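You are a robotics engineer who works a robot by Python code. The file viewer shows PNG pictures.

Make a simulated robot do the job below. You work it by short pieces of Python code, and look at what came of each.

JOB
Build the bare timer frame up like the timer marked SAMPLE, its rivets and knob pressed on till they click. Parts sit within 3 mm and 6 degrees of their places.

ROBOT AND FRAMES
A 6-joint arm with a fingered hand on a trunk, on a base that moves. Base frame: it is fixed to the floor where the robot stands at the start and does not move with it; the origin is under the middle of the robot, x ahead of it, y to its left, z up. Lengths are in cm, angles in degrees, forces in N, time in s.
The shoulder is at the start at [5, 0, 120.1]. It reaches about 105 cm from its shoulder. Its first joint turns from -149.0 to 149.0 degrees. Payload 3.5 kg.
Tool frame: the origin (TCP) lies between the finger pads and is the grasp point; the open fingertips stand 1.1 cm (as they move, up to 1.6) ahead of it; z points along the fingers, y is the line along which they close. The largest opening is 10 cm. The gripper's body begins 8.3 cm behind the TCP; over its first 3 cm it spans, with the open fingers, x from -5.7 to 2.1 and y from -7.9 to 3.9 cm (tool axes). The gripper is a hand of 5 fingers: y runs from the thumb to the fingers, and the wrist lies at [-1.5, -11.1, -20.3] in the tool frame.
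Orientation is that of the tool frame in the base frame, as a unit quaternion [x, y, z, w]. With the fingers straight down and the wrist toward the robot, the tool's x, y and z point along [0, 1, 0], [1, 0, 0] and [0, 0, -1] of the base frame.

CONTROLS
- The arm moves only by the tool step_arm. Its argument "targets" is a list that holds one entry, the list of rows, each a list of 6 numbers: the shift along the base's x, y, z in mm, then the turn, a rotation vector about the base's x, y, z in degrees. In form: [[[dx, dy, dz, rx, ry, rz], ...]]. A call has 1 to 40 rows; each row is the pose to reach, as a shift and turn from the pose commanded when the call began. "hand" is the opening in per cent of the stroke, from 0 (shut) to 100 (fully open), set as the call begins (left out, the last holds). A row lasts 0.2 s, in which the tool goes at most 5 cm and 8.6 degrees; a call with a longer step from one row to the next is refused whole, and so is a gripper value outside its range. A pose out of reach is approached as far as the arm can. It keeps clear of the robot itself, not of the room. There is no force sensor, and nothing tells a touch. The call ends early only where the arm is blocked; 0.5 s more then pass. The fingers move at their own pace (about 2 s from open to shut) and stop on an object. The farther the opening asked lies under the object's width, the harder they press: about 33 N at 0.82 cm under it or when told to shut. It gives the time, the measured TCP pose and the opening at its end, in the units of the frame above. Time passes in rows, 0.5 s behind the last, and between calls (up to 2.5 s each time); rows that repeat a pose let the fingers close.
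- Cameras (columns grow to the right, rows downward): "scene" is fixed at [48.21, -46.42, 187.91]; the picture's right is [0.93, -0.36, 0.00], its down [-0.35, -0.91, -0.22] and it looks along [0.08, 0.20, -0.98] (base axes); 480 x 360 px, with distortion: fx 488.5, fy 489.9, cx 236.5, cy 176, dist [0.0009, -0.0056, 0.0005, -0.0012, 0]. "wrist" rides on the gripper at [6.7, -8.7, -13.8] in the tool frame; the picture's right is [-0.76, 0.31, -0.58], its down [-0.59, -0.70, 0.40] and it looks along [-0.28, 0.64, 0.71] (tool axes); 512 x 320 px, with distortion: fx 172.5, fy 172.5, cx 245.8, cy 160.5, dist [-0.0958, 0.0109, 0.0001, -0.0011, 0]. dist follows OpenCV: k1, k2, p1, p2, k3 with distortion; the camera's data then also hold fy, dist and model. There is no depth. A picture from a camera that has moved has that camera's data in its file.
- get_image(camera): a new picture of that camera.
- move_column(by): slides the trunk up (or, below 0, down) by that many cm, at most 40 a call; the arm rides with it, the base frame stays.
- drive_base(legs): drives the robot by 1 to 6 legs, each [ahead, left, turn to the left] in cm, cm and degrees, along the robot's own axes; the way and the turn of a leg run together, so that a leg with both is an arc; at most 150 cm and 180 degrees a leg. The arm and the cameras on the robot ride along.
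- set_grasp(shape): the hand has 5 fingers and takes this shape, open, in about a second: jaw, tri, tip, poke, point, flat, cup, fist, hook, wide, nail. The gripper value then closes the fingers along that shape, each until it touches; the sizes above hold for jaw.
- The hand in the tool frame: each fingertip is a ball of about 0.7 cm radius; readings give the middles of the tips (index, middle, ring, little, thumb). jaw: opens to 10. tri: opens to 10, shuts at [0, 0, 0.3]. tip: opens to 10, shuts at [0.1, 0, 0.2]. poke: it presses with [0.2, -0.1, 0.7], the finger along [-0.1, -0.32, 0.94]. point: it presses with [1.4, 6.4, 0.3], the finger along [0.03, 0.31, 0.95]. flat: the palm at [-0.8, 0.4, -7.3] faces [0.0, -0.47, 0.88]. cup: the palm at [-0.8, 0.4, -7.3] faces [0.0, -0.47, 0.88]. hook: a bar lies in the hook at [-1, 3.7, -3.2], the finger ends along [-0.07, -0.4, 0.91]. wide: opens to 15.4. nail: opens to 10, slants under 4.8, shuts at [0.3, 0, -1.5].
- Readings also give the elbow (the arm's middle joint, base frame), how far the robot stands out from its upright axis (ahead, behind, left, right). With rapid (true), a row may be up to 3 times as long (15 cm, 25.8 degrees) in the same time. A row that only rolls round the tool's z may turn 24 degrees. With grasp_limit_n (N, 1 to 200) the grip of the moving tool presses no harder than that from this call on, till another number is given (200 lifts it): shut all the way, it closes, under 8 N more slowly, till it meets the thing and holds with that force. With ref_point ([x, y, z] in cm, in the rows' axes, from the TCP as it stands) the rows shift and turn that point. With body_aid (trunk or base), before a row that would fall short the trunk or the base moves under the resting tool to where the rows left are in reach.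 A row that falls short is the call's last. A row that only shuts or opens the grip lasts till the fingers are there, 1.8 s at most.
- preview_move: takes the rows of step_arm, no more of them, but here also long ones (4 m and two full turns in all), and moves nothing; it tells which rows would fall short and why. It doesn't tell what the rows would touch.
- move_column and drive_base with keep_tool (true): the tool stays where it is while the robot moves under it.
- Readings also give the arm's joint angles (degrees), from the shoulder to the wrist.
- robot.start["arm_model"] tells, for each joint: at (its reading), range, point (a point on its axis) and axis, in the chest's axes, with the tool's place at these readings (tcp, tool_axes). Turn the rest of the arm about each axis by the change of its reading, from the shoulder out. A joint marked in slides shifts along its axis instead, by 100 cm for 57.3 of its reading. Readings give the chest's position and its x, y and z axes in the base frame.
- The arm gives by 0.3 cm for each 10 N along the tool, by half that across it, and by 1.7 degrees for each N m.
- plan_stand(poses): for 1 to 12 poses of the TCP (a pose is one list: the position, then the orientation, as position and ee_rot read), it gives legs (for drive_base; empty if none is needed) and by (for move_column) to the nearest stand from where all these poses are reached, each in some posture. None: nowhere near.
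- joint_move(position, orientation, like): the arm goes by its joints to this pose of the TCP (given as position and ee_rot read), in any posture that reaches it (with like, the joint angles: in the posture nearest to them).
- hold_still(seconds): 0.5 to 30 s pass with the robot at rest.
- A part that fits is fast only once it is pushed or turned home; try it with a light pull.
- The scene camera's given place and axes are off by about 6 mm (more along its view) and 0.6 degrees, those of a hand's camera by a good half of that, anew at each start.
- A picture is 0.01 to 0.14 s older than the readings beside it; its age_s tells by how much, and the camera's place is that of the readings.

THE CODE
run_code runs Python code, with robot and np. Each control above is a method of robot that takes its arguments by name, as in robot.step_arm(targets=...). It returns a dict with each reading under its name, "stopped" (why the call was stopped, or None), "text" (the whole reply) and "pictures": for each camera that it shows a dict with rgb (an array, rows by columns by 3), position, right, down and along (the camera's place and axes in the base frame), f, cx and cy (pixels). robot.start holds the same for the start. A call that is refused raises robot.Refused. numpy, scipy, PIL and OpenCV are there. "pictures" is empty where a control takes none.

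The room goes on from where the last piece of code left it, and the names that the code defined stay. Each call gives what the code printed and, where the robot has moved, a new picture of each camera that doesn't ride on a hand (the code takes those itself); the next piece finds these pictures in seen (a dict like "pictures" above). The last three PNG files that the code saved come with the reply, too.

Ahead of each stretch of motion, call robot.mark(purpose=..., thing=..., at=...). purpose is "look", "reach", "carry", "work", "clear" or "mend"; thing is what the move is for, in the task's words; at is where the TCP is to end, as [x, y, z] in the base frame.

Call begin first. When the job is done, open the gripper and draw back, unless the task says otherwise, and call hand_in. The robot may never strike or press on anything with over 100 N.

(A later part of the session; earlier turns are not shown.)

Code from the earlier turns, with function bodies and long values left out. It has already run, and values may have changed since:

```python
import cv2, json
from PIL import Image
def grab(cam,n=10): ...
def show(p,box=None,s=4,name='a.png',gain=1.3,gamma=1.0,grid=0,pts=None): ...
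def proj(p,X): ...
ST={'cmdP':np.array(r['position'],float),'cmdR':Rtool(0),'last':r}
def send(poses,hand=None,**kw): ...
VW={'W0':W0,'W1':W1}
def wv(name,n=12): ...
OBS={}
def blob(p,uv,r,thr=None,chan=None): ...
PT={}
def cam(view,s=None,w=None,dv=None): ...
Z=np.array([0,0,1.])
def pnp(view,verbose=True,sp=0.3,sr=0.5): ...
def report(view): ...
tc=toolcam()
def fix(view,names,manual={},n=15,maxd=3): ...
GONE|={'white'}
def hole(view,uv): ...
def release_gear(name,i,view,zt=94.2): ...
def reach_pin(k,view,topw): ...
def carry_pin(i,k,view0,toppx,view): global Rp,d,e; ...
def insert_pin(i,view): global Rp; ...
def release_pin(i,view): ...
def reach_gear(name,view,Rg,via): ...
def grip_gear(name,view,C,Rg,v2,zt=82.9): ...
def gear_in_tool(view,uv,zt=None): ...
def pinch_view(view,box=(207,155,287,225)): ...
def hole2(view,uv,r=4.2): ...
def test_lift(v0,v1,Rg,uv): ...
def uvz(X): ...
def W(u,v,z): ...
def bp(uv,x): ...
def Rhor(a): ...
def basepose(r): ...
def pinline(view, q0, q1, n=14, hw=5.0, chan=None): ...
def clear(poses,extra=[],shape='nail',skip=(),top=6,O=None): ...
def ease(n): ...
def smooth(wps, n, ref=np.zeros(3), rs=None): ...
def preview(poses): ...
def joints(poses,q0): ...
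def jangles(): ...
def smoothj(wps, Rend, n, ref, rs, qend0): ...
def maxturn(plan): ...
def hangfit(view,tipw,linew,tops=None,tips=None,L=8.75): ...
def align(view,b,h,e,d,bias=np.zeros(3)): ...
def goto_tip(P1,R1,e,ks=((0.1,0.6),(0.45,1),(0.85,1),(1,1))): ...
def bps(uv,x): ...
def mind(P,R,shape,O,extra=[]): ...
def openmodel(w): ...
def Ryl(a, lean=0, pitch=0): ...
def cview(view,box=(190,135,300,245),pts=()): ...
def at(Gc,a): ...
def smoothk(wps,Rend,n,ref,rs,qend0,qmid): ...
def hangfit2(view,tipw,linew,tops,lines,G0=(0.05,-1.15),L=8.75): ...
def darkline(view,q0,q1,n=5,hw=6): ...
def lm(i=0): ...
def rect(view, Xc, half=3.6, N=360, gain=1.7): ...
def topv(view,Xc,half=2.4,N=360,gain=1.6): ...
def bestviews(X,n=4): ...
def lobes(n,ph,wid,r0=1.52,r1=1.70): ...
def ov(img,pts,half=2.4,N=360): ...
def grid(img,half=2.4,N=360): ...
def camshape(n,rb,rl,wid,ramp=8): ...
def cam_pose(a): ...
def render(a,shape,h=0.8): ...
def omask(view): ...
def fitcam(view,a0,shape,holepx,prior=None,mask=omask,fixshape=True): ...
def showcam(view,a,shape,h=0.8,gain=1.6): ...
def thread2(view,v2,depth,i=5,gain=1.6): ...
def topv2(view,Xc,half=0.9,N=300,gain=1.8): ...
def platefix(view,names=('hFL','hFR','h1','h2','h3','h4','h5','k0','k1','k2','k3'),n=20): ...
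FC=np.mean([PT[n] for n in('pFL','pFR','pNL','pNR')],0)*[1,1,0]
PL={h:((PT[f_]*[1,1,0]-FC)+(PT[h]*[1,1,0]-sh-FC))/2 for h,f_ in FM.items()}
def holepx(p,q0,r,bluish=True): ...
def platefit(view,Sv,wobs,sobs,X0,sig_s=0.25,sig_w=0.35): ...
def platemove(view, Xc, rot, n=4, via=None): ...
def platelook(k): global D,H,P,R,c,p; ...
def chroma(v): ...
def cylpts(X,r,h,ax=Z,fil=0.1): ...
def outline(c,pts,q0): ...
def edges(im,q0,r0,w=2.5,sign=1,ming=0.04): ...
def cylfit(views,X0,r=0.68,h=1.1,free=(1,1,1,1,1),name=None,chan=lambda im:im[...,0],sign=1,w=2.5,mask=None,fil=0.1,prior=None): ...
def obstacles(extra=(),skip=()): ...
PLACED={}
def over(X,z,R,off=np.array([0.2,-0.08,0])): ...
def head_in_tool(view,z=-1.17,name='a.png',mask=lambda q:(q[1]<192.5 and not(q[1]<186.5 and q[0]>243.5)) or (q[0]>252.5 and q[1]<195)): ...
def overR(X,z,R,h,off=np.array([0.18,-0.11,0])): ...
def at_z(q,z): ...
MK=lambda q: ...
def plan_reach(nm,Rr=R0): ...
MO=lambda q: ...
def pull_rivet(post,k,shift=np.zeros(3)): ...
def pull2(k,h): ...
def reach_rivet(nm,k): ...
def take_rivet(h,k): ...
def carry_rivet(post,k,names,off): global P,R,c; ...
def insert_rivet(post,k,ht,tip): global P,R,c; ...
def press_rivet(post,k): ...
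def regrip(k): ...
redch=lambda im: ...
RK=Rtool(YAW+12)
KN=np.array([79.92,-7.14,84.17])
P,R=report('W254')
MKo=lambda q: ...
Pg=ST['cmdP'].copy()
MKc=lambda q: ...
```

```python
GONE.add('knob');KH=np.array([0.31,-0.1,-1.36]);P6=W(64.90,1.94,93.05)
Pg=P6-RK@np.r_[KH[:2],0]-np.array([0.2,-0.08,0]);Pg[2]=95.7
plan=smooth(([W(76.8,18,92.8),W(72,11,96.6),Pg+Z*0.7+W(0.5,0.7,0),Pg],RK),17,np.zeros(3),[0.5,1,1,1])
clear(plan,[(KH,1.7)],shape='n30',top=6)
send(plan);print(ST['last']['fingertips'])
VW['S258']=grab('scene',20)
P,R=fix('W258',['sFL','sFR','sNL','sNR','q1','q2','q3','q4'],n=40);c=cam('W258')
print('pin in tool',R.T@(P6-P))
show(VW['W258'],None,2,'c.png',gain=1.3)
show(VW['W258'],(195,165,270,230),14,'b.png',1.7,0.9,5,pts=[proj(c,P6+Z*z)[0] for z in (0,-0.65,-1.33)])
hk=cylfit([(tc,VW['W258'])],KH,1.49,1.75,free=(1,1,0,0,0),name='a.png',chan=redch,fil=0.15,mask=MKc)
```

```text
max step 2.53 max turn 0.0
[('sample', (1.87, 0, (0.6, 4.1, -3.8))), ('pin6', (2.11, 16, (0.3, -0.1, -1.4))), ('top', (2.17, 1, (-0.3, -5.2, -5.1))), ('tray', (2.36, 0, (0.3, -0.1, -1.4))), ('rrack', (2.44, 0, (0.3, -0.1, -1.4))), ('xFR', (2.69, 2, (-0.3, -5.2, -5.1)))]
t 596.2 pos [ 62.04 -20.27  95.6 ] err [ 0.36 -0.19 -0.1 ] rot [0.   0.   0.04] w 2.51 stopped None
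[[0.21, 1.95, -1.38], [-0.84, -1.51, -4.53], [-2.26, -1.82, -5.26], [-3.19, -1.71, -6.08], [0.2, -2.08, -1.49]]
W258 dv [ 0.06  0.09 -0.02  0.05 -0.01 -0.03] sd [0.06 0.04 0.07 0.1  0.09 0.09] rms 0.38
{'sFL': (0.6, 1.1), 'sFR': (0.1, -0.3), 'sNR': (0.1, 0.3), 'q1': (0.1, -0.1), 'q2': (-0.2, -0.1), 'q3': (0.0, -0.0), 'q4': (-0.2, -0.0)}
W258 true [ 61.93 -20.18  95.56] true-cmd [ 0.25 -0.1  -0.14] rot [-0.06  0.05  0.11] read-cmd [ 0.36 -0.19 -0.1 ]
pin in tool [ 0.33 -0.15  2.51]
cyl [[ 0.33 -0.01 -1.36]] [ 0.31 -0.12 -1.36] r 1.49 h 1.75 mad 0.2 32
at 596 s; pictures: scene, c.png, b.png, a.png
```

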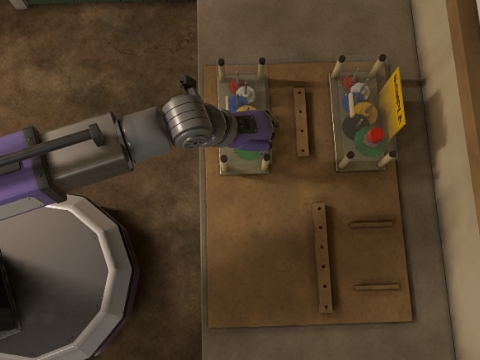

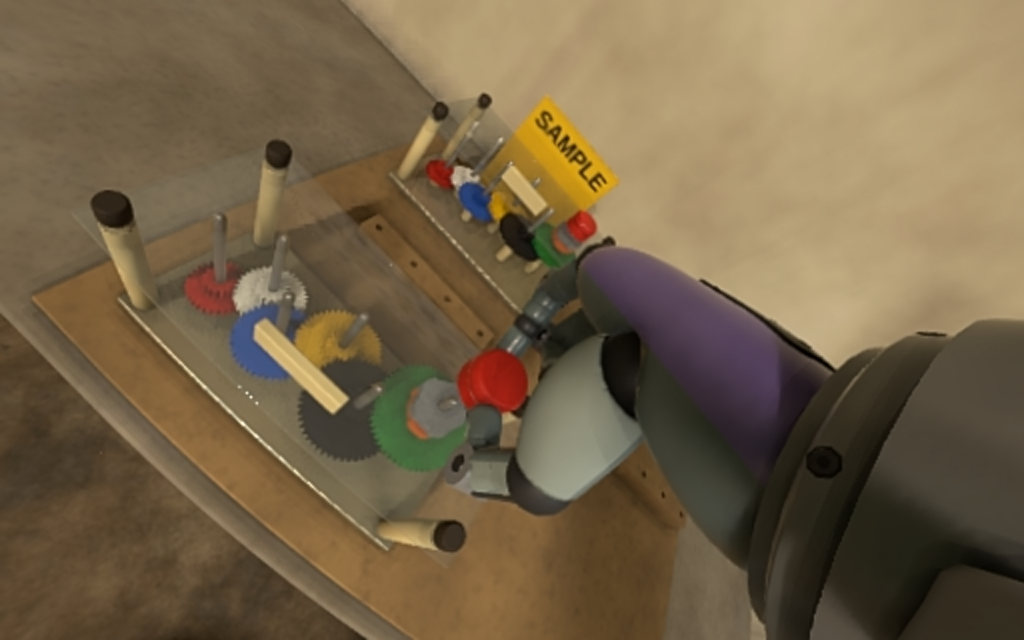

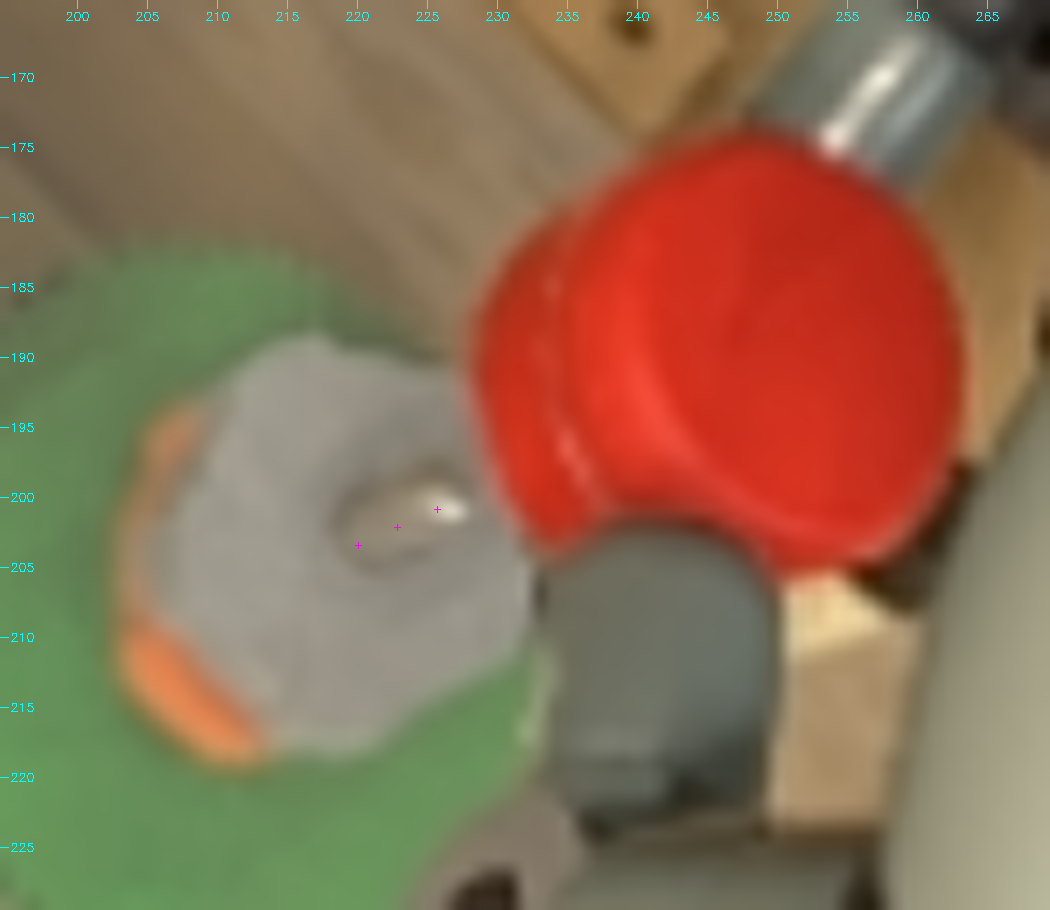

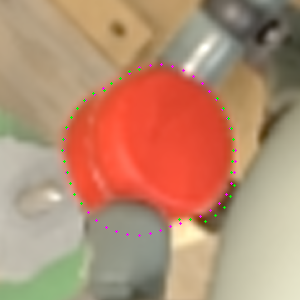

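```python
print(at_z(np.array([226.0,200.4]),2.51))
RV={}
for k in ('FL','FR','NL'):
    a=cylfit(['W258'],np.r_[PT['p'+k][:2],92.87],0.67,1.0,free=(1,1,0,0,0));RV[k]=a[:3];print(k,uvz(a[:3]-PT['p'+k]))
def rivfix(view,keys=('FL','FR','NL'),names=('sFL','sFR','q1','q2','q3')):
    fix(view,list(names),n=40)
    for k in keys:
        c_=cam(view);q=proj(c_,RV[k])[0]
        if not(12<q[0]<500 and 12<q[1]<308): continue
        a=cylfit([view],RV[k],0.67,1.0,free=(1,1,0,0,0));PT['x'+k]=RV[k];OBS[(view,'x'+k)]=(proj(c_,a[:3])[0],0.2)
    pnp(view,sp=0.15,sr=0.1);return report(view)
P0=ST['cmdP'].copy()
send([(np.r_[P0[:2],z],RK) for z in (95.2,94.3,93.5,93.1)])
P,R=rivfix('W259');print('pin in tool',R.T@(P6-P))
hk=cylfit([(tc,VW['W259'])],KH,1.49,1.75,free=(1,1,0,0,0),chan=redch,fil=0.15,mask=lambda q:MKc(q) and q[0]>233)
show(VW['W259'],(205,165,275,225),14,'b.png',1.7,0.9,5)
```

```text
[ 0.32 -0.08  2.51]
cyl [[59.64 19.05 92.87]] [62.58 -1.95 92.87] r 0.67 h 1.0 mad 0.11 48
FL [[ 0.13 -0.05  0.88]]
cyl [[68.22 19.06 92.87]] [70.67 -4.81 92.87] r 0.67 h 1.0 mad 0.11 48
FR [[ 0.13 -0.03  0.88]]
cyl [[59.67 -1.95 92.87]] [ 55.59 -21.75  92.87] r 0.67 h 1.0 mad 0.1 48
NL [[0.11 0.01 0.88]]
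t 597.5 pos [ 62.01 -20.14  93.09] err [ 0.33 -0.06 -0.01] rot [0.   0.   0.04] w 2.51 stopped None
W259 dv [-0.05 -0.02 -0.01  0.   -0.   -0.01] sd [0.07 0.04 0.07 0.1  0.09 0.09] rms 0.14
{'sFR': (0.1, -0.2), 'q1': (-0.0, -0.2), 'q2': (0.1, 0.3), 'q3': (-0.1, 0.1)}
W259 true [ 61.99 -20.22  93.  ] true-cmd [ 0.3  -0.15 -0.1 ] rot [-0.09  0.02  0.19] read-cmd [ 0.33 -0.06 -0.01]
cyl [[59.59 19.03 92.87]] [62.53 -1.96 92.87] r 0.67 h 1.0 mad 0.18 48
cyl [[68.2  19.07 92.87]] [70.65 -4.79 92.87] r 0.67 h 1.0 mad 0.2 48
cyl [[59.66 -2.02 92.87]] [ 55.57 -21.82  92.87] r 0.67 h 1.0 mad 0.1 48
W259 dv [-0.02  0.   -0.05  0.02  0.   -0.1 ] sd [0.01 0.02 0.02 0.09 0.07 0.05] rms 0.15
{'sFR': (0.0, -0.4), 'q1': (-0.0, -0.1), 'q2': (0.1, 0.3), 'q3': (0.0, 0.1), 'xFL': (-0.0, -0.1), 'xFR': (0.1, 0.1), 'xNL': (-0.1, -0.0)}
W259 true [ 62.02 -20.2   92.96] true-cmd [ 0.34 -0.12 -0.14] rot [-0.07  0.02  0.09] read-cmd [ 0.33 -0.06 -0.01]
pin in tool [ 0.33 -0.24 -0.09]
cyl [[ 0.36  0.01 -1.36]] [ 0.35 -0.11 -1.36] r 1.49 h 1.75 mad 0.21 21
at 598 s; pictures: scene, b.png
```

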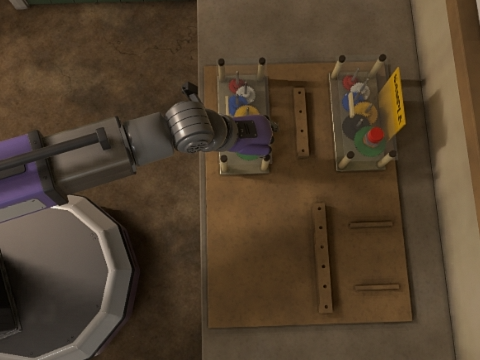

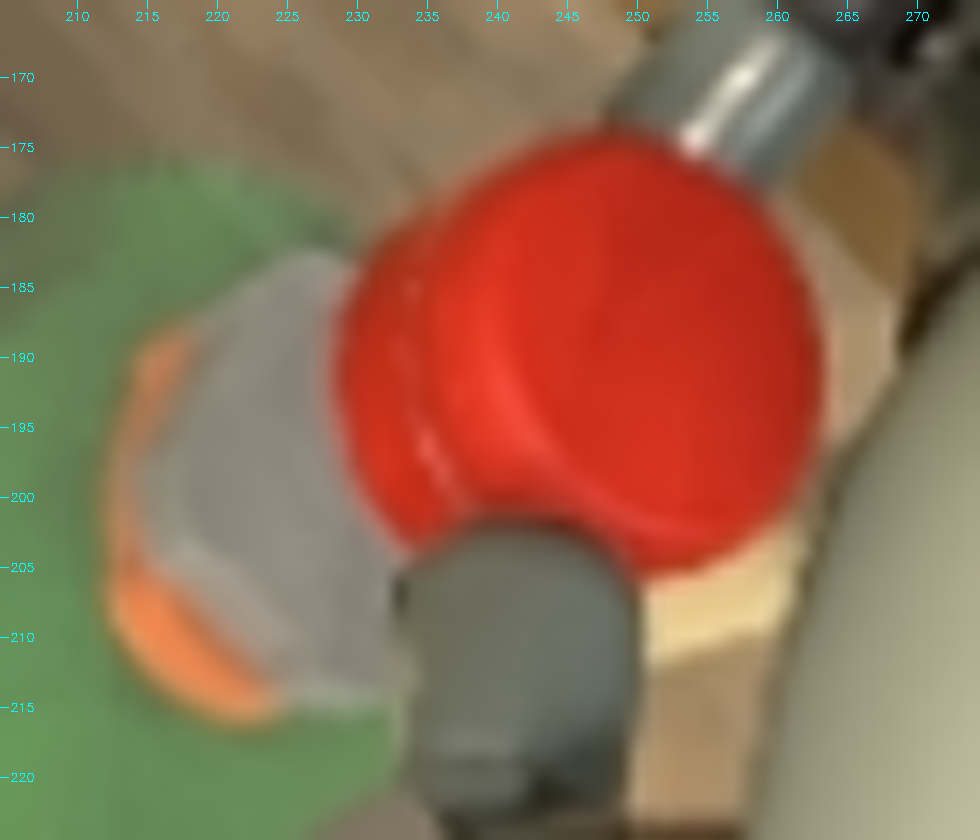

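```python
P0=ST['cmdP']+RK@np.array([0,-0.07,0])
send([(np.r_[P0[:2],z],RK) for z in (93.04,92.85,92.65,92.45,92.3)]);print(ST['last']['fingertips'])
P,R=rivfix('W260');print('pin in tool',R.T@(P6-P))
hk=cylfit([(tc,VW['W260'])],KH,1.49,1.75,free=(1,1,0,0,0),chan=redch,fil=0.15,mask=lambda q:MKc(q) and q[0]>233)
Image.fromarray(np.hstack([show(VW[v],(212,162,274,220),10,'b.png',1.6,0.9,5) for v in('W259','W260')])).save('b.png')
```

```text
t 599.1 pos [ 61.91 -20.18  92.34] err [ 0.3  -0.11  0.04] rot [0.   0.   0.04] w 2.51 stopped None
[[0.31, 2.05, -1.43], [-0.84, -1.51, -4.53], [-2.26, -1.82, -5.26], [-3.19, -1.71, -6.08], [0.2, -2.08, -1.49]]
W260 dv [-0.02 -0.08  0.03 -0.   -0.03 -0.02] sd [0.07 0.04 0.07 0.1  0.1  0.09] rms 0.28
{'sFL': (0.1, -0.6), 'sFR': (0.2, -0.3), 'q1': (0.4, 0.1), 'q2': (-0.2, 0.2), 'q3': (-0.1, -0.1)}
W260 true [ 61.81 -20.16  92.27] true-cmd [ 0.19 -0.09 -0.03] rot [-0.04  0.08  0.07] read-cmd [ 0.3  -0.11  0.04]
cyl [[59.56 19.12 92.87]] [62.53 -1.85 92.87] r 0.67 h 1.0 mad 0.19 48
cyl [[68.19 19.13 92.87]] [70.66 -4.73 92.87] r 0.67 h 1.0 mad 0.19 48
cyl [[59.58 -2.   92.87]] [ 55.5  -21.78  92.87] r 0.67 h 1.0 mad 0.1 48
W260 dv [ 0.09 -0.11 -0.05  0.02 -0.03 -0.  ] sd [0.01 0.01 0.02 0.09 0.07 0.05] rms 0.3
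{'sFL': (0.1, -0.9), 'sFR': (0.2, -0.5), 'q1': (0.2, 0.1), 'q2': (-0.3, 0.2), 'q3': (-0.1, 0.0), 'xFL': (-0.0, 0.0), 'xFR': (0.1, -0.0), 'xNL': (-0.0, -0.0)}
W260 true [ 61.91 -20.19  92.19] true-cmd [ 0.3  -0.13 -0.11] rot [-0.02  0.07  0.09] read-cmd [ 0.3  -0.11  0.04]
pin in tool [ 0.34 -0.13 -0.86]
cyl [[ 0.36  0.03 -1.36]] [ 0.35 -0.09 -1.36] r 1.49 h 1.75 mad 0.2 21
at 599 s; pictures: scene, b.png
```

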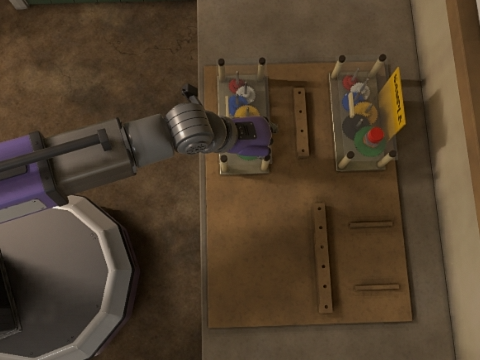

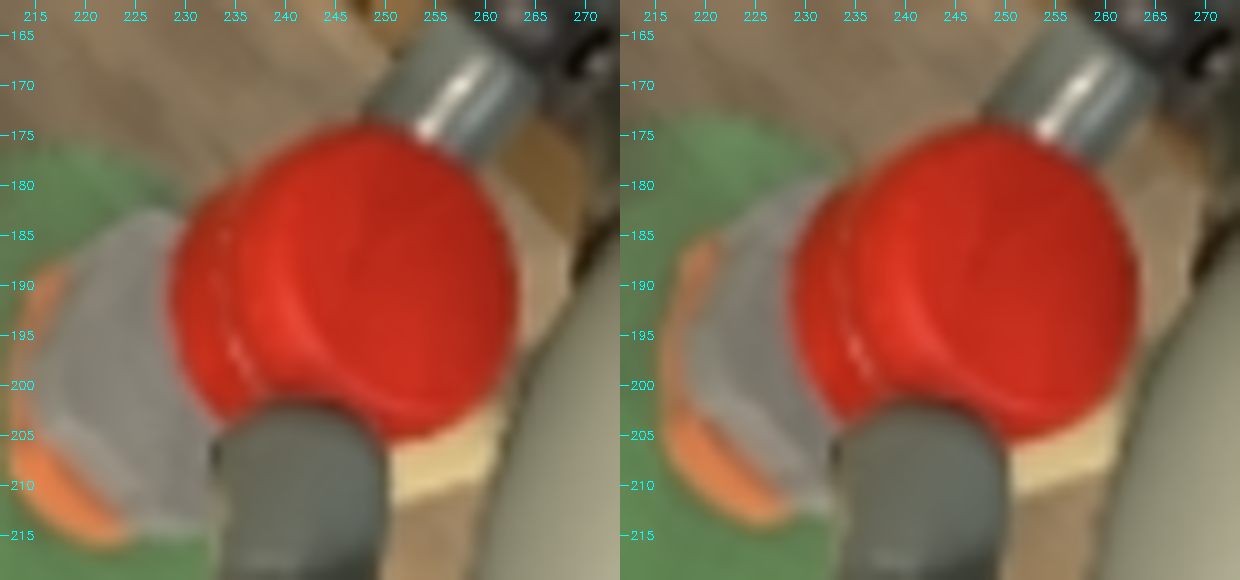

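```python
P0=ST['cmdP'].copy()
robot.mark(purpose='work',thing='red knob',at=[float(P0[0]),float(P0[1]),92.25])
send([(np.r_[P0[:2],z],RK) for z in (92.15,92.05)]);wv('W261',20)
P0=ST['cmdP'].copy()
send([(P0,RK)]+[(np.r_[P0[:2],z],RK) for z in (92.6,93.5,94.1,94.25)],36,grasp_limit_n=200);print(ST['last']['fingertips'])
P,R=rivfix('W262');print('pin in tool',R.T@(P6-P))
hk=cylfit(['W262'],np.r_[P6[:2],93.4],1.49,1.75,free=(1,1,1,0,0),prior=np.array([0.03,0.03,1]),name='a.png',chan=redch,fil=0.15,mask=lambda q:q[1]<203)
Image.fromarray(np.hstack([show(VW[v],(208,162,274,220),9,'b.png',1.6,0.9,5) for v in('W261','W262')])).save('b.png')
```

```text
t 599.7 pos [ 61.9  -20.13  92.12] err [ 0.29 -0.06  0.07] rot [0.   0.   0.04] w 2.55 stopped None
t 601.9 pos [ 62.   -20.26  94.19] err [ 0.39 -0.19 -0.06] rot [0.   0.   0.04] w 3.6 stopped None
[[0.26, 2.59, -1.41], [-0.92, -1.2, -3.15], [-2.35, -1.58, -4.13], [-3.19, -1.51, -4.89], [0.19, -2.46, -1.48]]
W262 dv [-0.08 -0.02  0.    0.02 -0.01 -0.01] sd [0.07 0.04 0.07 0.1  0.09 0.09] rms 0.54
{'sFL': (1.5, -0.7), 'sFR': (-0.3, -0.1), 'q1': (-0.0, 0.0), 'q2': (-0.0, 0.2), 'q3': (-0.1, 0.1)}
W262 true [ 61.77 -20.19  94.32] true-cmd [ 0.16 -0.13  0.07] rot [-0.07 -0.01  0.02] read-cmd [ 0.39 -0.19 -0.06]
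cyl [[59.56 19.16 92.87]] [62.54 -1.82 92.87] r 0.67 h 1.0 mad 0.2 48
cyl [[68.22 19.18 92.87]] [70.71 -4.7  92.87] r 0.67 h 1.0 mad 0.1 48
cyl [[59.56 -2.03 92.87]] [ 55.47 -21.79  92.87] r 0.67 h 1.0 mad 0.11 48
W262 dv [ 0.05 -0.06 -0.13  0.01 -0.02  0.04] sd [0.01 0.02 0.02 0.09 0.07 0.05] rms 0.51
{'sFL': (1.6, -1.1), 'sFR': (-0.1, -0.5), 'q1': (-0.2, -0.1), 'q2': (-0.1, 0.2), 'q3': (-0.1, 0.1), 'xFL': (-0.0, 0.0), 'xFR': (0.1, 0.1), 'xNL': (0.0, -0.1)}
W262 true [ 61.9  -20.23  94.18] true-cmd [ 0.29 -0.16 -0.07] rot [-0.08 -0.02  0.07] read-cmd [ 0.39 -0.19 -0.06]
pin in tool [ 0.38 -0.13  1.13]
cyl [[64.91  1.94 93.38]] [ 61.84 -19.84  93.38] r 1.49 h 1.75 mad 0.15 34
at 602 s; pictures: scene, a.png, b.png
```

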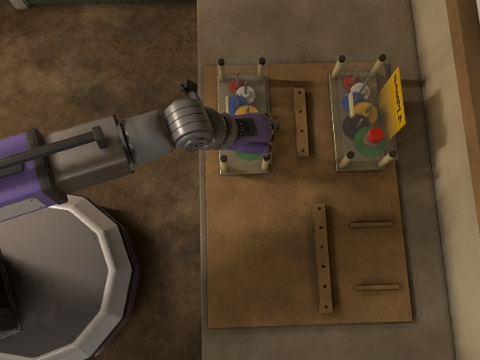

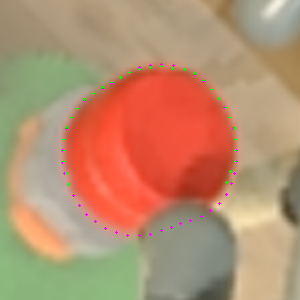

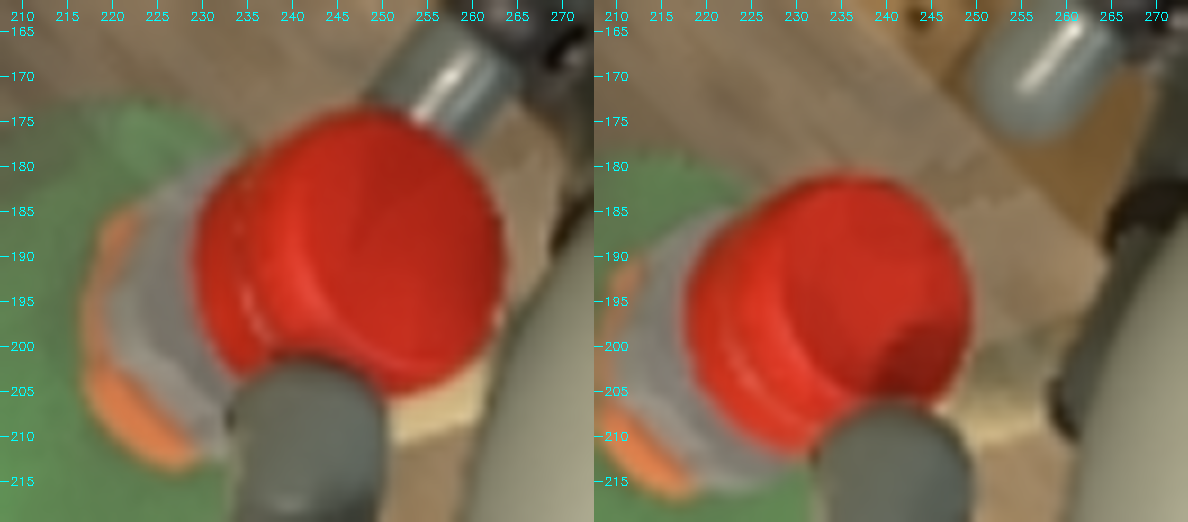

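```python
P0=ST['cmdP'].copy()
send([(P0,RK)]+[(np.r_[P0[:2],z],RK) for z in (93.8,93.35,93.0,92.7,92.45,92.25)],0);print(ST['last']['fingertips'])
P,R=rivfix('W263');print('pin in tool',R.T@(P6-P))
hk=cylfit(['W263'],np.r_[P6[:2],93.35],1.49,1.75,free=(1,1,1,0,0),prior=np.array([0.03,0.03,1]),name='a.png',chan=redch,fil=0.15,mask=lambda q:q[0]<241 and q[1]<205)
show(VW['W263'],(208,162,274,225),12,'b.png',1.6,0.9,5)
```

```text
t 605.3 pos [ 61.75 -20.25  93.1 ] err [ 0.14 -0.18  0.85] rot [ 0.06 -0.25  0.04] w 0.0 stopped None
[[0.51, 0.12, -1.78], [-0.84, -1.58, -4.42], [-2.31, -2.02, -5.13], [-3.17, -1.85, -6.07], [0.22, -0.63, -1.71]]
W263 dv [-0.02 -0.11 -0.03 -0.01  0.   -0.02] sd [0.07 0.04 0.07 0.1  0.09 0.09] rms 0.29
{'sFL': (-0.1, 0.6), 'sFR': (0.1, -0.5), 'q1': (0.1, -0.1), 'q2': (0.1, 0.4), 'q3': (-0.1, -0.1)}
W263 true [ 61.72 -20.17  93.06] true-cmd [ 0.1  -0.11  0.81] rot [ 0.01 -0.15  0.15] read-cmd [ 0.14 -0.18  0.85]
cyl [[59.63 19.04 92.87]] [62.56 -1.95 92.87] r 0.67 h 1.0 mad 0.1 48
cyl [[68.23 19.08 92.87]] [70.69 -4.79 92.87] r 0.67 h 1.0 mad 0.11 47
cyl [[59.68 -1.98 92.87]] [ 55.59 -21.78  92.87] r 0.67 h 1.0 mad 0.1 48
W263 dv [-0.02 -0.1  -0.05 -0.    0.   -0.07] sd [0.01 0.02 0.02 0.09 0.07 0.05] rms 0.23
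{'sFL': (-0.1, 0.5), 'sFR': (0.1, -0.6), 'q1': (0.1, -0.2), 'q2': (0.1, 0.3), 'q3': (-0.1, -0.1), 'xFL': (-0.0, -0.1), 'xFR': (0.0, 0.1), 'xNL': (-0.0, 0.0)}
W263 true [ 61.72 -20.16  93.04] true-cmd [ 0.11 -0.1   0.79] rot [ 0.02 -0.15  0.11] read-cmd [ 0.14 -0.18  0.85]
pin in tool [ 0.34  0.06 -0.01]
cyl [[64.9   1.94 93.36]] [ 61.83 -19.83  93.36] r 1.49 h 1.75 mad 0.05 22
at 605 s; pictures: scene, a.png, b.png
```

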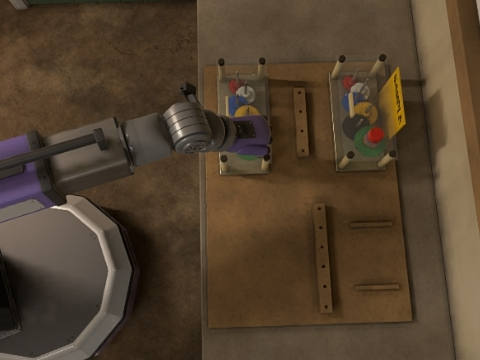

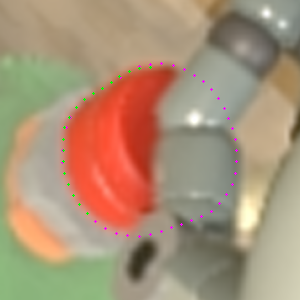

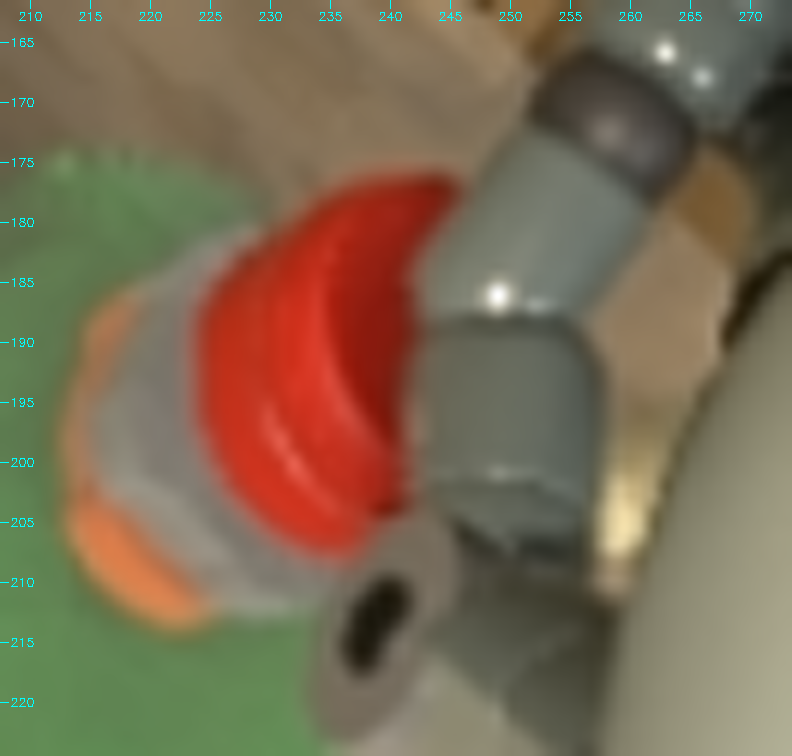

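```python
P0=ST['cmdP'].copy()
send([(np.r_[P0[:2],z],RK) for z in (93.0,93.65)])
send([(np.r_[P0[:2],z],RK) for z in (93.85,93.95,93.95,93.9,93.7,93.0,92.35,92.1)],38);print(ST['last']['fingertips'])
P,R=rivfix('W264');print('pin in tool',R.T@(P6-P))
hk=cylfit(['W264'],np.r_[P6[:2],93.35],1.49,1.75,free=(1,1,1,0,0),prior=np.array([0.03,0.03,1]),chan=redch,fil=0.15,mask=MKo)
P1=ST['cmdP'].copy()
send([(P1,RK)],0,grasp_limit_n=5);print(ST['last']['fingertips']);wv('W265',20)
send([(P1+Z*z,RK) for z in (0.15,0.35,0.5)]);print(ST['last']['fingertips'])
P,R=rivfix('W266')
hk=cylfit(['W266'],np.r_[P6[:2],93.55],1.49,1.75,free=(1,1,1,0,0),prior=np.array([0.03,0.03,1]),name='a.png',chan=redch,fil=0.15,mask=MKc,w=3)
Image.fromarray(np.hstack([show(VW[v],(210,162,274,220),7,'b.png',1.6,0.9,5) for v in('W264','W265','W266')])).save('b.png')
```

```text
t 606.1 pos [ 61.85 -20.22  93.73] err [ 0.24 -0.15  0.08] rot [ 0.    0.   -0.04] w 0.0 stopped None
t 607.9 pos [ 61.89 -20.1   92.03] err [ 0.28 -0.03 -0.07] rot [ 0.    0.   -0.04] w 3.77 stopped None
[[0.18, 2.61, -1.36], [-0.91, -1.2, -3.17], [-2.34, -1.68, -3.96], [-3.31, -1.67, -4.82], [0.2, -2.58, -1.47]]
W264 dv [-0.06 -0.04  0.   -0.   -0.01 -0.  ] sd [0.07 0.04 0.06 0.1  0.09 0.09] rms 0.19
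{'sFL': (-0.0, -0.3), 'sFR': (0.1, -0.3), 'q1': (0.1, -0.1), 'q2': (-0.2, 0.3), 'q3': (0.1, 0.0)}
W264 true [ 61.74 -20.12  92.11] true-cmd [ 0.12 -0.05  0.01] rot [-0.05  0.05  0.11] read-cmd [ 0.28 -0.03 -0.07]
cyl [[59.53 19.08 92.87]] [62.48 -1.88 92.87] r 0.67 h 1.0 mad 0.11 48
cyl [[68.14 19.1  92.87]] [70.6  -4.74 92.87] r 0.67 h 1.0 mad 0.19 48
cyl [[59.57 -2.   92.87]] [ 55.48 -21.77  92.87] r 0.67 h 1.0 mad 0.1 48
W264 dv [ 0.06 -0.06 -0.06  0.05  0.03 -0.02] sd [0.01 0.01 0.02 0.09 0.07 0.05] rms 0.25
{'sFL': (-0.2, -0.5), 'sFR': (0.1, -0.5), 'q1': (-0.1, -0.1), 'q2': (-0.4, 0.4), 'q3': (-0.0, 0.2), 'xFL': (0.0, -0.0), 'xFR': (0.1, -0.0), 'xNL': (-0.0, -0.0)}
W264 true [ 61.85 -20.14  92.04] true-cmd [ 0.24 -0.08 -0.06] rot [-0.    0.09  0.1 ] read-cmd [ 0.28 -0.03 -0.07]
pin in tool [ 0.3  -0.07 -1.01]
cyl [[64.93  1.94 93.28]] [ 61.85 -19.85  93.28] r 1.49 h 1.75 mad 0.19 28
t 609.1 pos [ 61.91 -20.2   92.14] err [ 0.3  -0.13  0.04] rot [ 0.    0.   -0.04] w 2.74 stopped None
[[0.27, 2.08, -1.48], [-0.95, -1.33, -3.67], [-2.37, -1.83, -4.34], [-3.32, -1.77, -5.21], [0.17, -2.14, -1.62]]
t 610.0 pos [ 61.9  -20.13  92.41] err [ 0.29 -0.06 -0.19] rot [ 0.01  0.16 -0.04] w 2.6 stopped None
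[[0.26, 2.13, -1.38], [-0.87, -1.68, -4.64], [-2.35, -2.03, -5.06], [-3.25, -1.74, -6.05], [0.32, -2.08, -1.59]]
W266 dv [-0.08 -0.15 -0.   -0.02 -0.02 -0.02] sd [0.07 0.04 0.07 0.1  0.09 0.09] rms 0.37
{'sFL': (-0.0, -1.0), 'sFR': (0.3, -0.3), 'q1': (0.3, 0.2), 'q2': (-0.1, 0.4), 'q3': (-0.1, -0.1)}
W266 true [ 61.83 -20.12  92.37] true-cmd [ 0.22 -0.06 -0.23] rot [-0.09  0.15  0.12] read-cmd [ 0.29 -0.06 -0.19]
cyl [[59.56 19.09 92.87]] [62.52 -1.89 92.87] r 0.67 h 1.0 mad 0.2 48
cyl [[68.18 19.12 92.87]] [70.65 -4.73 92.87] r 0.67 h 1.0 mad 0.2 48
cyl [[59.6  -1.98 92.87]] [ 55.52 -21.77  92.87] r 0.67 h 1.0 mad 0.11 48
W266 dv [-0.   -0.18 -0.06  0.02  0.   -0.03] sd [0.01 0.01 0.02 0.09 0.07 0.05] rms 0.38
{'sFL': (-0.1, -1.3), 'sFR': (0.3, -0.6), 'q1': (0.1, 0.1), 'q2': (-0.2, 0.4), 'q3': (-0.1, -0.0), 'xFL': (-0.0, -0.0), 'xFR': (0.1, 0.1), 'xNL': (-0.0, -0.0)}
W266 true [ 61.91 -20.15  92.31] true-cmd [ 0.3  -0.09 -0.29] rot [-0.04  0.17  0.11] read-cmd [ 0.29 -0.06 -0.19]
cyl [[65.02  1.93 93.21]] [ 61.94 -19.88  93.21] r 1.49 h 1.75 mad 0.18 36
at 610 s; pictures: scene, a.png, b.png
```

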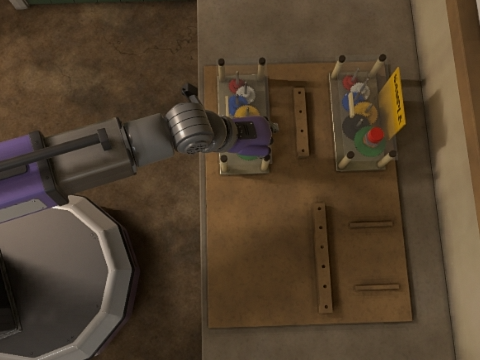

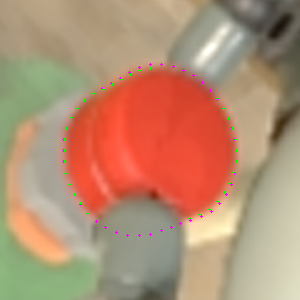

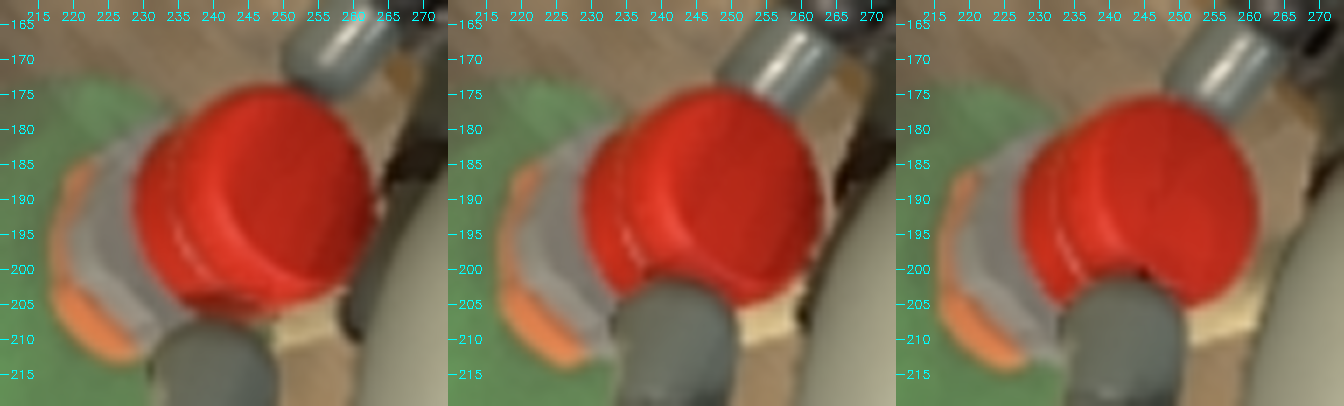

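```python
PLACED['kn']=np.r_[P6[:2],94.2]
P0=ST['cmdP'].copy();a0=uvz(P0)[0]
plan=[(P0-Z*0.2,RK),(P0-Z*0.2,RK)]
ST0=ST['cmdP'].copy();ST['cmdP']=P0-Z*0.2
plan+=smooth(([W(a0[0],a0[1],95.6),W(58,-0.5,99.0),W(45,-6,98)],RK),14,np.zeros(3),[0,0.5,1]);ST['cmdP']=ST0
clear(plan[4:],shape='n48',top=4);print(joints(plan,jangles())[[0,8,-1]]);preview(plan)
robot.mark(purpose='clear',thing='red knob',at=[float(x) for x in plan[-1][0]])
send(plan,46,grasp_limit_n=200)
VW['S267']=grab('scene',40);P,R=rivfix('W267',keys=('FL','FR','NL'),names=('sFL','sFR','sNL','sNR','q1','q2','q3','q4'))
show(VW['W267'],None,2,'a.png',gain=1.3)
show(VW['S267'],(200,45,410,185),5,'b.png',gain=1.4)
```

```text
max step 2.89 max turn 0.0
[('xkn', (2.69, 0, (0.1, 3.4, -1.2))), ('xNL', (3.29, 0, (0.0, -5.0, -2.0))), ('top', (3.33, 0, (0.1, 3.4, -1.2))), ('pin6', (3.63, 0, (0.1, 3.4, -1.2)))]
[[  1.  83.   5.  -5. -46.   9.]
 [  1.  89.   1.  -5. -52.   8.]
 [  2.  87.  -7.  -4. -50.   7.]]
would fall short: row 10, 11, 12, 13, 14, 15, 16 (row 10: joint 3 at its end (1 is at the shoulder); short by 1.8 cm and 0.0 degrees; the last pose is in reach with the trunk moved by -35.0 cm; with body_aid the robot looks for a place from which the rows are in reach)
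fingertips at the last pose, as now bent (base frame): [[42.7, -20.8, 99.3], [39.0, -21.4, 102.5], [38.4, -22.9, 103.0], [38.6, -23.8, 103.9], [38.6, -20.4, 99.4]]
t 612.4 pos [ 53.26 -20.11  99.09] err [12.84  0.57  1.09] rot [ 0.    0.   -0.04] w 4.64 stopped None
W267 dv [-0.07  0.02 -0.1   0.01  0.04 -0.01] sd [0.08 0.05 0.08 0.09 0.09 0.09] rms 0.18
{'sFL': (0.1, 0.1), 'sFR': (0.5, -0.1), 'sNL': (0.0, -0.1), 'sNR': (0.2, 0.1), 'q1': (0.0, 0.1), 'q2': (-0.0, 0.2), 'q3': (-0.2, -0.2), 'q4': (-0.2, -0.0)}
W267 true [ 53.25 -20.01  99.1 ] true-cmd [12.83  0.67  1.1 ] rot [-0.12 -0.03  0.16] read-cmd [12.84  0.57  1.09]
cyl [[59.59 19.1  92.87]] [62.55 -1.89 92.87] r 0.67 h 1.0 mad 0.1 48
cyl [[68.18 19.14 92.87]] [70.66 -4.71 92.87] r 0.67 h 1.0 mad 0.1 48
cyl [[59.69 -1.93 92.87]] [ 55.62 -21.75  92.87] r 0.67 h 1.0 mad 0.1 48
W267 dv [-0.04 -0.02 -0.17  0.08 -0.01 -0.04] sd [0.03 0.03 0.04 0.09 0.08 0.07] rms 0.18
{'sFL': (-0.1, -0.1), 'sFR': (0.3, -0.3), 'sNL': (0.1, -0.3), 'sNR': (0.2, -0.1), 'q1': (-0.1, 0.0), 'q2': (-0.2, 0.1), 'q3': (-0.3, -0.3), 'q4': (-0.2, -0.1), 'xFL': (0.1, -0.1), 'xFR': (0.2, 0.1), 'xNL': (-0.1, 0.2)}
W267 true [ 53.28 -20.06  99.03] true-cmd [12.86  0.62  1.03] rot [-0.05 -0.08  0.13] read-cmd [12.84  0.57  1.09]
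at 612 s; pictures: scene, a.png, b.png
```

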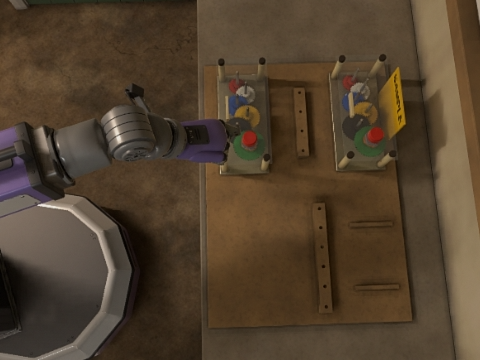

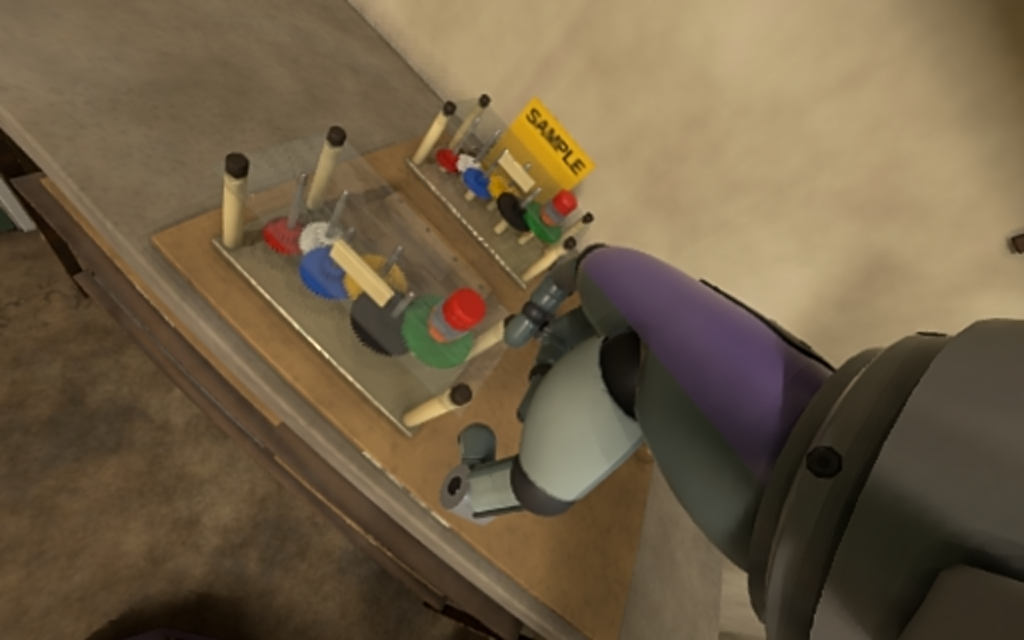

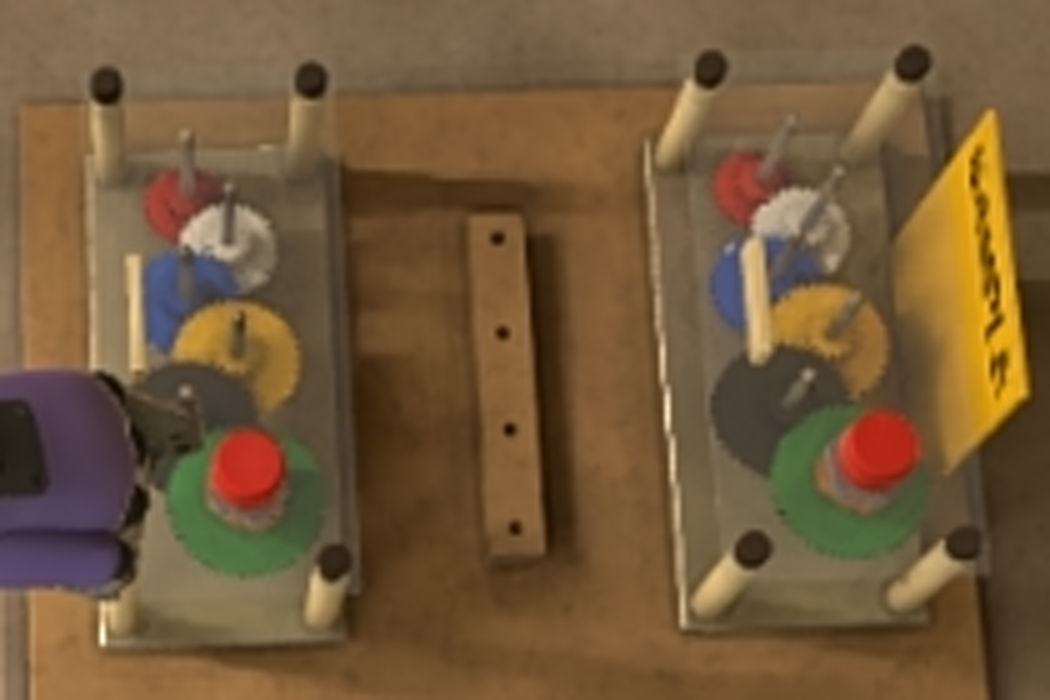

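```python
O=obstacles()
print({k:(np.round(v[1],2).tolist(),v[2:]) for k,v in O.items() if k in ('red','white','blue','yellow','black','green','orange','gray') or 'g' in k[:1]})
print([k for k in PT]);print([k for k in VW if k[0]=='S'][:8])
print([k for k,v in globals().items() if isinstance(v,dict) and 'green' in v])
show(VW['W267'],(95,40,310,225),5.5,'a.png',gain=1.5)
show(VW['W237'],(15,0,300,230),4.2,'b.png',gain=1.5)
```

```text
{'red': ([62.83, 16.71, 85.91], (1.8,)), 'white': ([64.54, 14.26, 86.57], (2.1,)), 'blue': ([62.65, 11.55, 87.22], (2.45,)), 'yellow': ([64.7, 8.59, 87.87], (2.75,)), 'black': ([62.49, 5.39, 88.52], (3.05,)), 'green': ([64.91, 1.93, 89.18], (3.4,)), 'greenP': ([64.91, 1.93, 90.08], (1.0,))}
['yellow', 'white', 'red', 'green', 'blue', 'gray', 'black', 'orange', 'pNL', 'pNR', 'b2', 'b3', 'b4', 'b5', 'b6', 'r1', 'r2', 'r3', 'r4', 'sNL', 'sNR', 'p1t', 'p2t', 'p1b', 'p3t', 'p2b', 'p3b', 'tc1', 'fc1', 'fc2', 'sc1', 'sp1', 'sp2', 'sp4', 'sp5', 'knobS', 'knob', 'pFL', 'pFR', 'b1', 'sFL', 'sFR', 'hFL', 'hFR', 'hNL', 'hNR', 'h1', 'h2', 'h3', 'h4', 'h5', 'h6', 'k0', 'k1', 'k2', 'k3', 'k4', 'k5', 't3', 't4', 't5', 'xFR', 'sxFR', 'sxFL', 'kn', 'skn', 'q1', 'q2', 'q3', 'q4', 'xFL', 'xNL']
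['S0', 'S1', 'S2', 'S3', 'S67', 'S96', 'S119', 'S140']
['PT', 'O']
at 612 s; pictures: a.png, b.png
```

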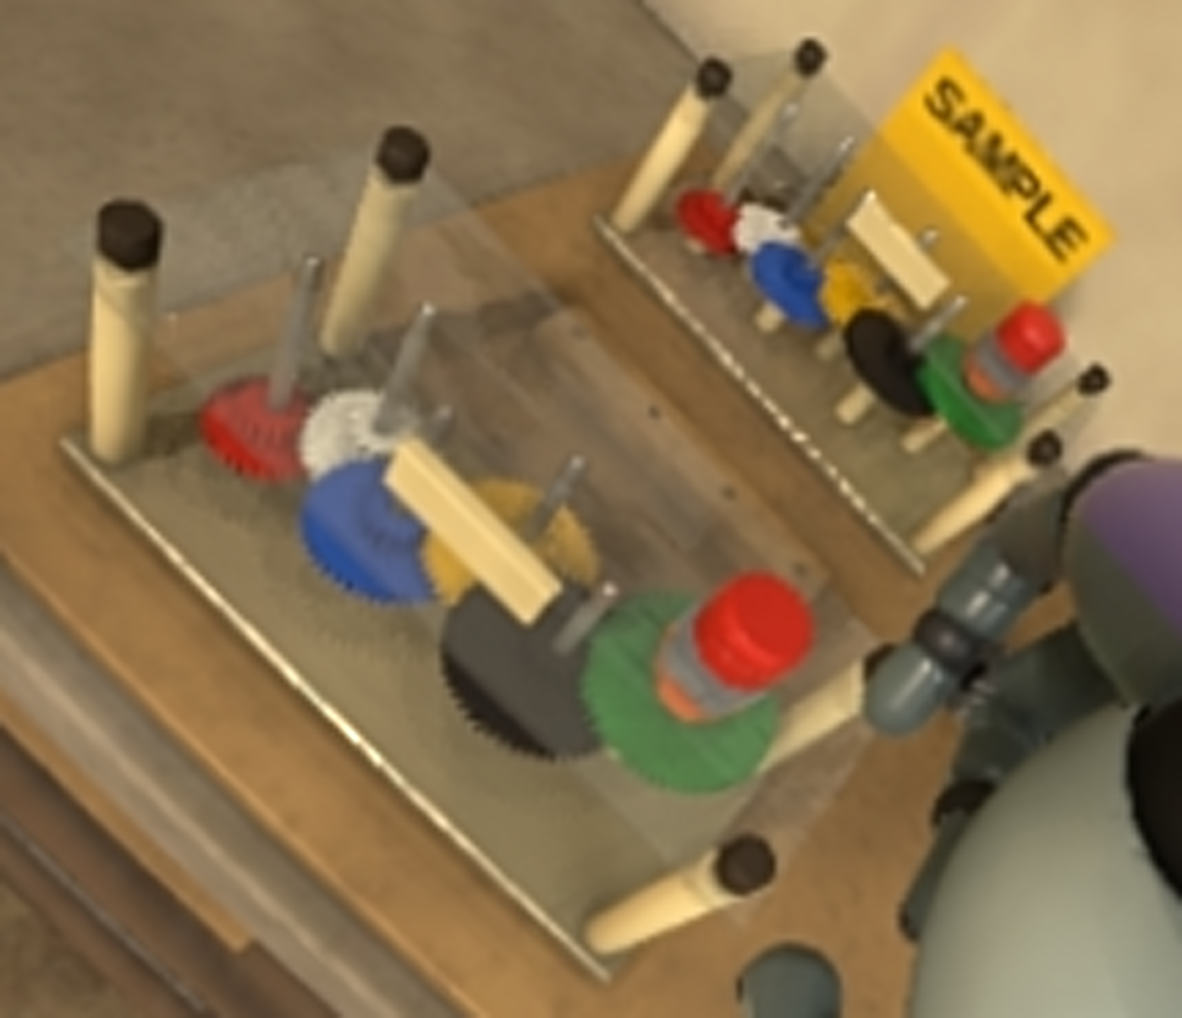

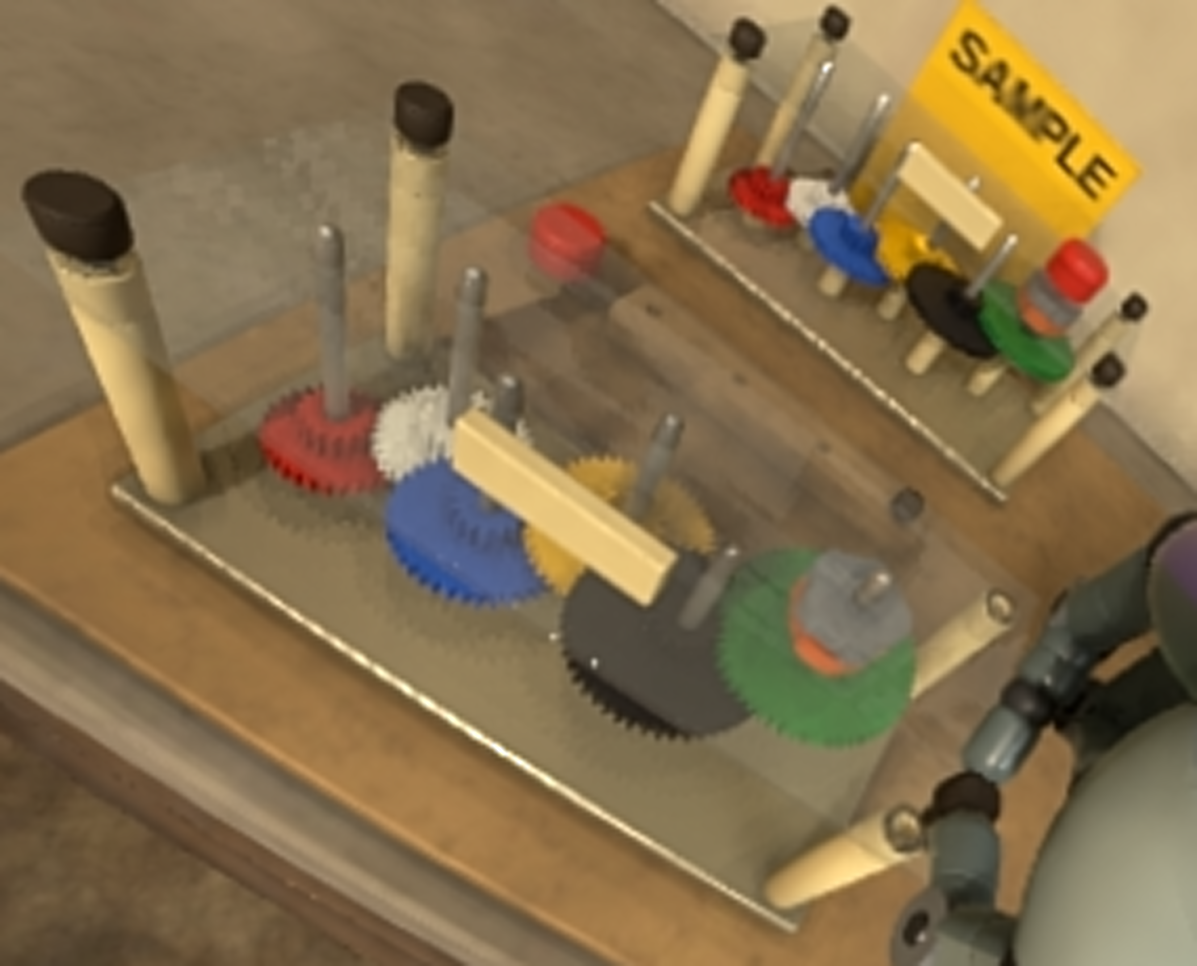

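```python
SH=np.mean([PT['s'+k]-np.r_[PT['p'+k][:2],92.87] for k in('FL','FR','NL','NR')],0);print('shift',uvz(SH),[uvz(PT['s'+k]-np.r_[PT['p'+k][:2],92.87]) for k in('FL','FR','NL','NR')]);SH[2]=0
def overlay(view,box,s,name,sh,gain=1.5):
    c_=cam(view);im=show(VW[view],box,s,name,gain);t=np.linspace(0,2*np.pi,48)
    cir=[(W(*O[k][1]),O[k][2]-0.05) for k in ('red','white','blue','yellow','black','green')]
    cir+=[(W(64.91,1.93,z),r) for z,r in ((90.08,1.5),(90.9,1.5),(92.45,1.42),(94.15,1.3))]
    cir+=[(np.r_[PT['p'+k][:2],93.37],0.6) for k in('FL','FR','NL','NR')]
    cir+=[(np.r_[(FC+PL['h%d'%i])[:2],93.1],0.2) for i in range(1,6)]
    for X,r in cir:
        q=proj(c_,X+sh+r*np.c_[np.cos(t),np.sin(t),0*t])
        for x,y in q[::(1 if r>1 else 4)]: cv2.circle(im,(int(round((x-box[0]+.5)*s)),int(round((y-box[1]+.5)*s))),1,(0,255,255),-1)
    Image.fromarray(im).save(name)
overlay('W267',(105,65,260,215),7,'a.png',np.zeros(3))
overlay('W244',(150,5,350,140),6,'b.png',SH)
d=np.abs(cv2.GaussianBlur(VW['S267']['rgb'],(0,0),0.8)-cv2.GaussianBlur(VW['S0']['rgb'].astype(np.float32),(0,0),0.8)).max(2)
Image.fromarray(np.hstack([show(VW['S0'],(190,30,480,345),2,'c.png',1.3),show(VW['S267'],(190,30,480,345),2,'c.png',1.3),show(np.repeat(d[...,None],3,2),(190,30,480,345),2,'c.png',4)])).save('c.png')
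```

```text
shift [[25.59  0.13 -0.  ]] [array([[25.59,  0.09, -0.01]]), array([[25.59,  0.13, -0.  ]]), array([[25.59,  0.16,  0.02]]), array([[25.59,  0.13, -0.01]])]
at 612 s; pictures: a.png, b.png, c.png
```

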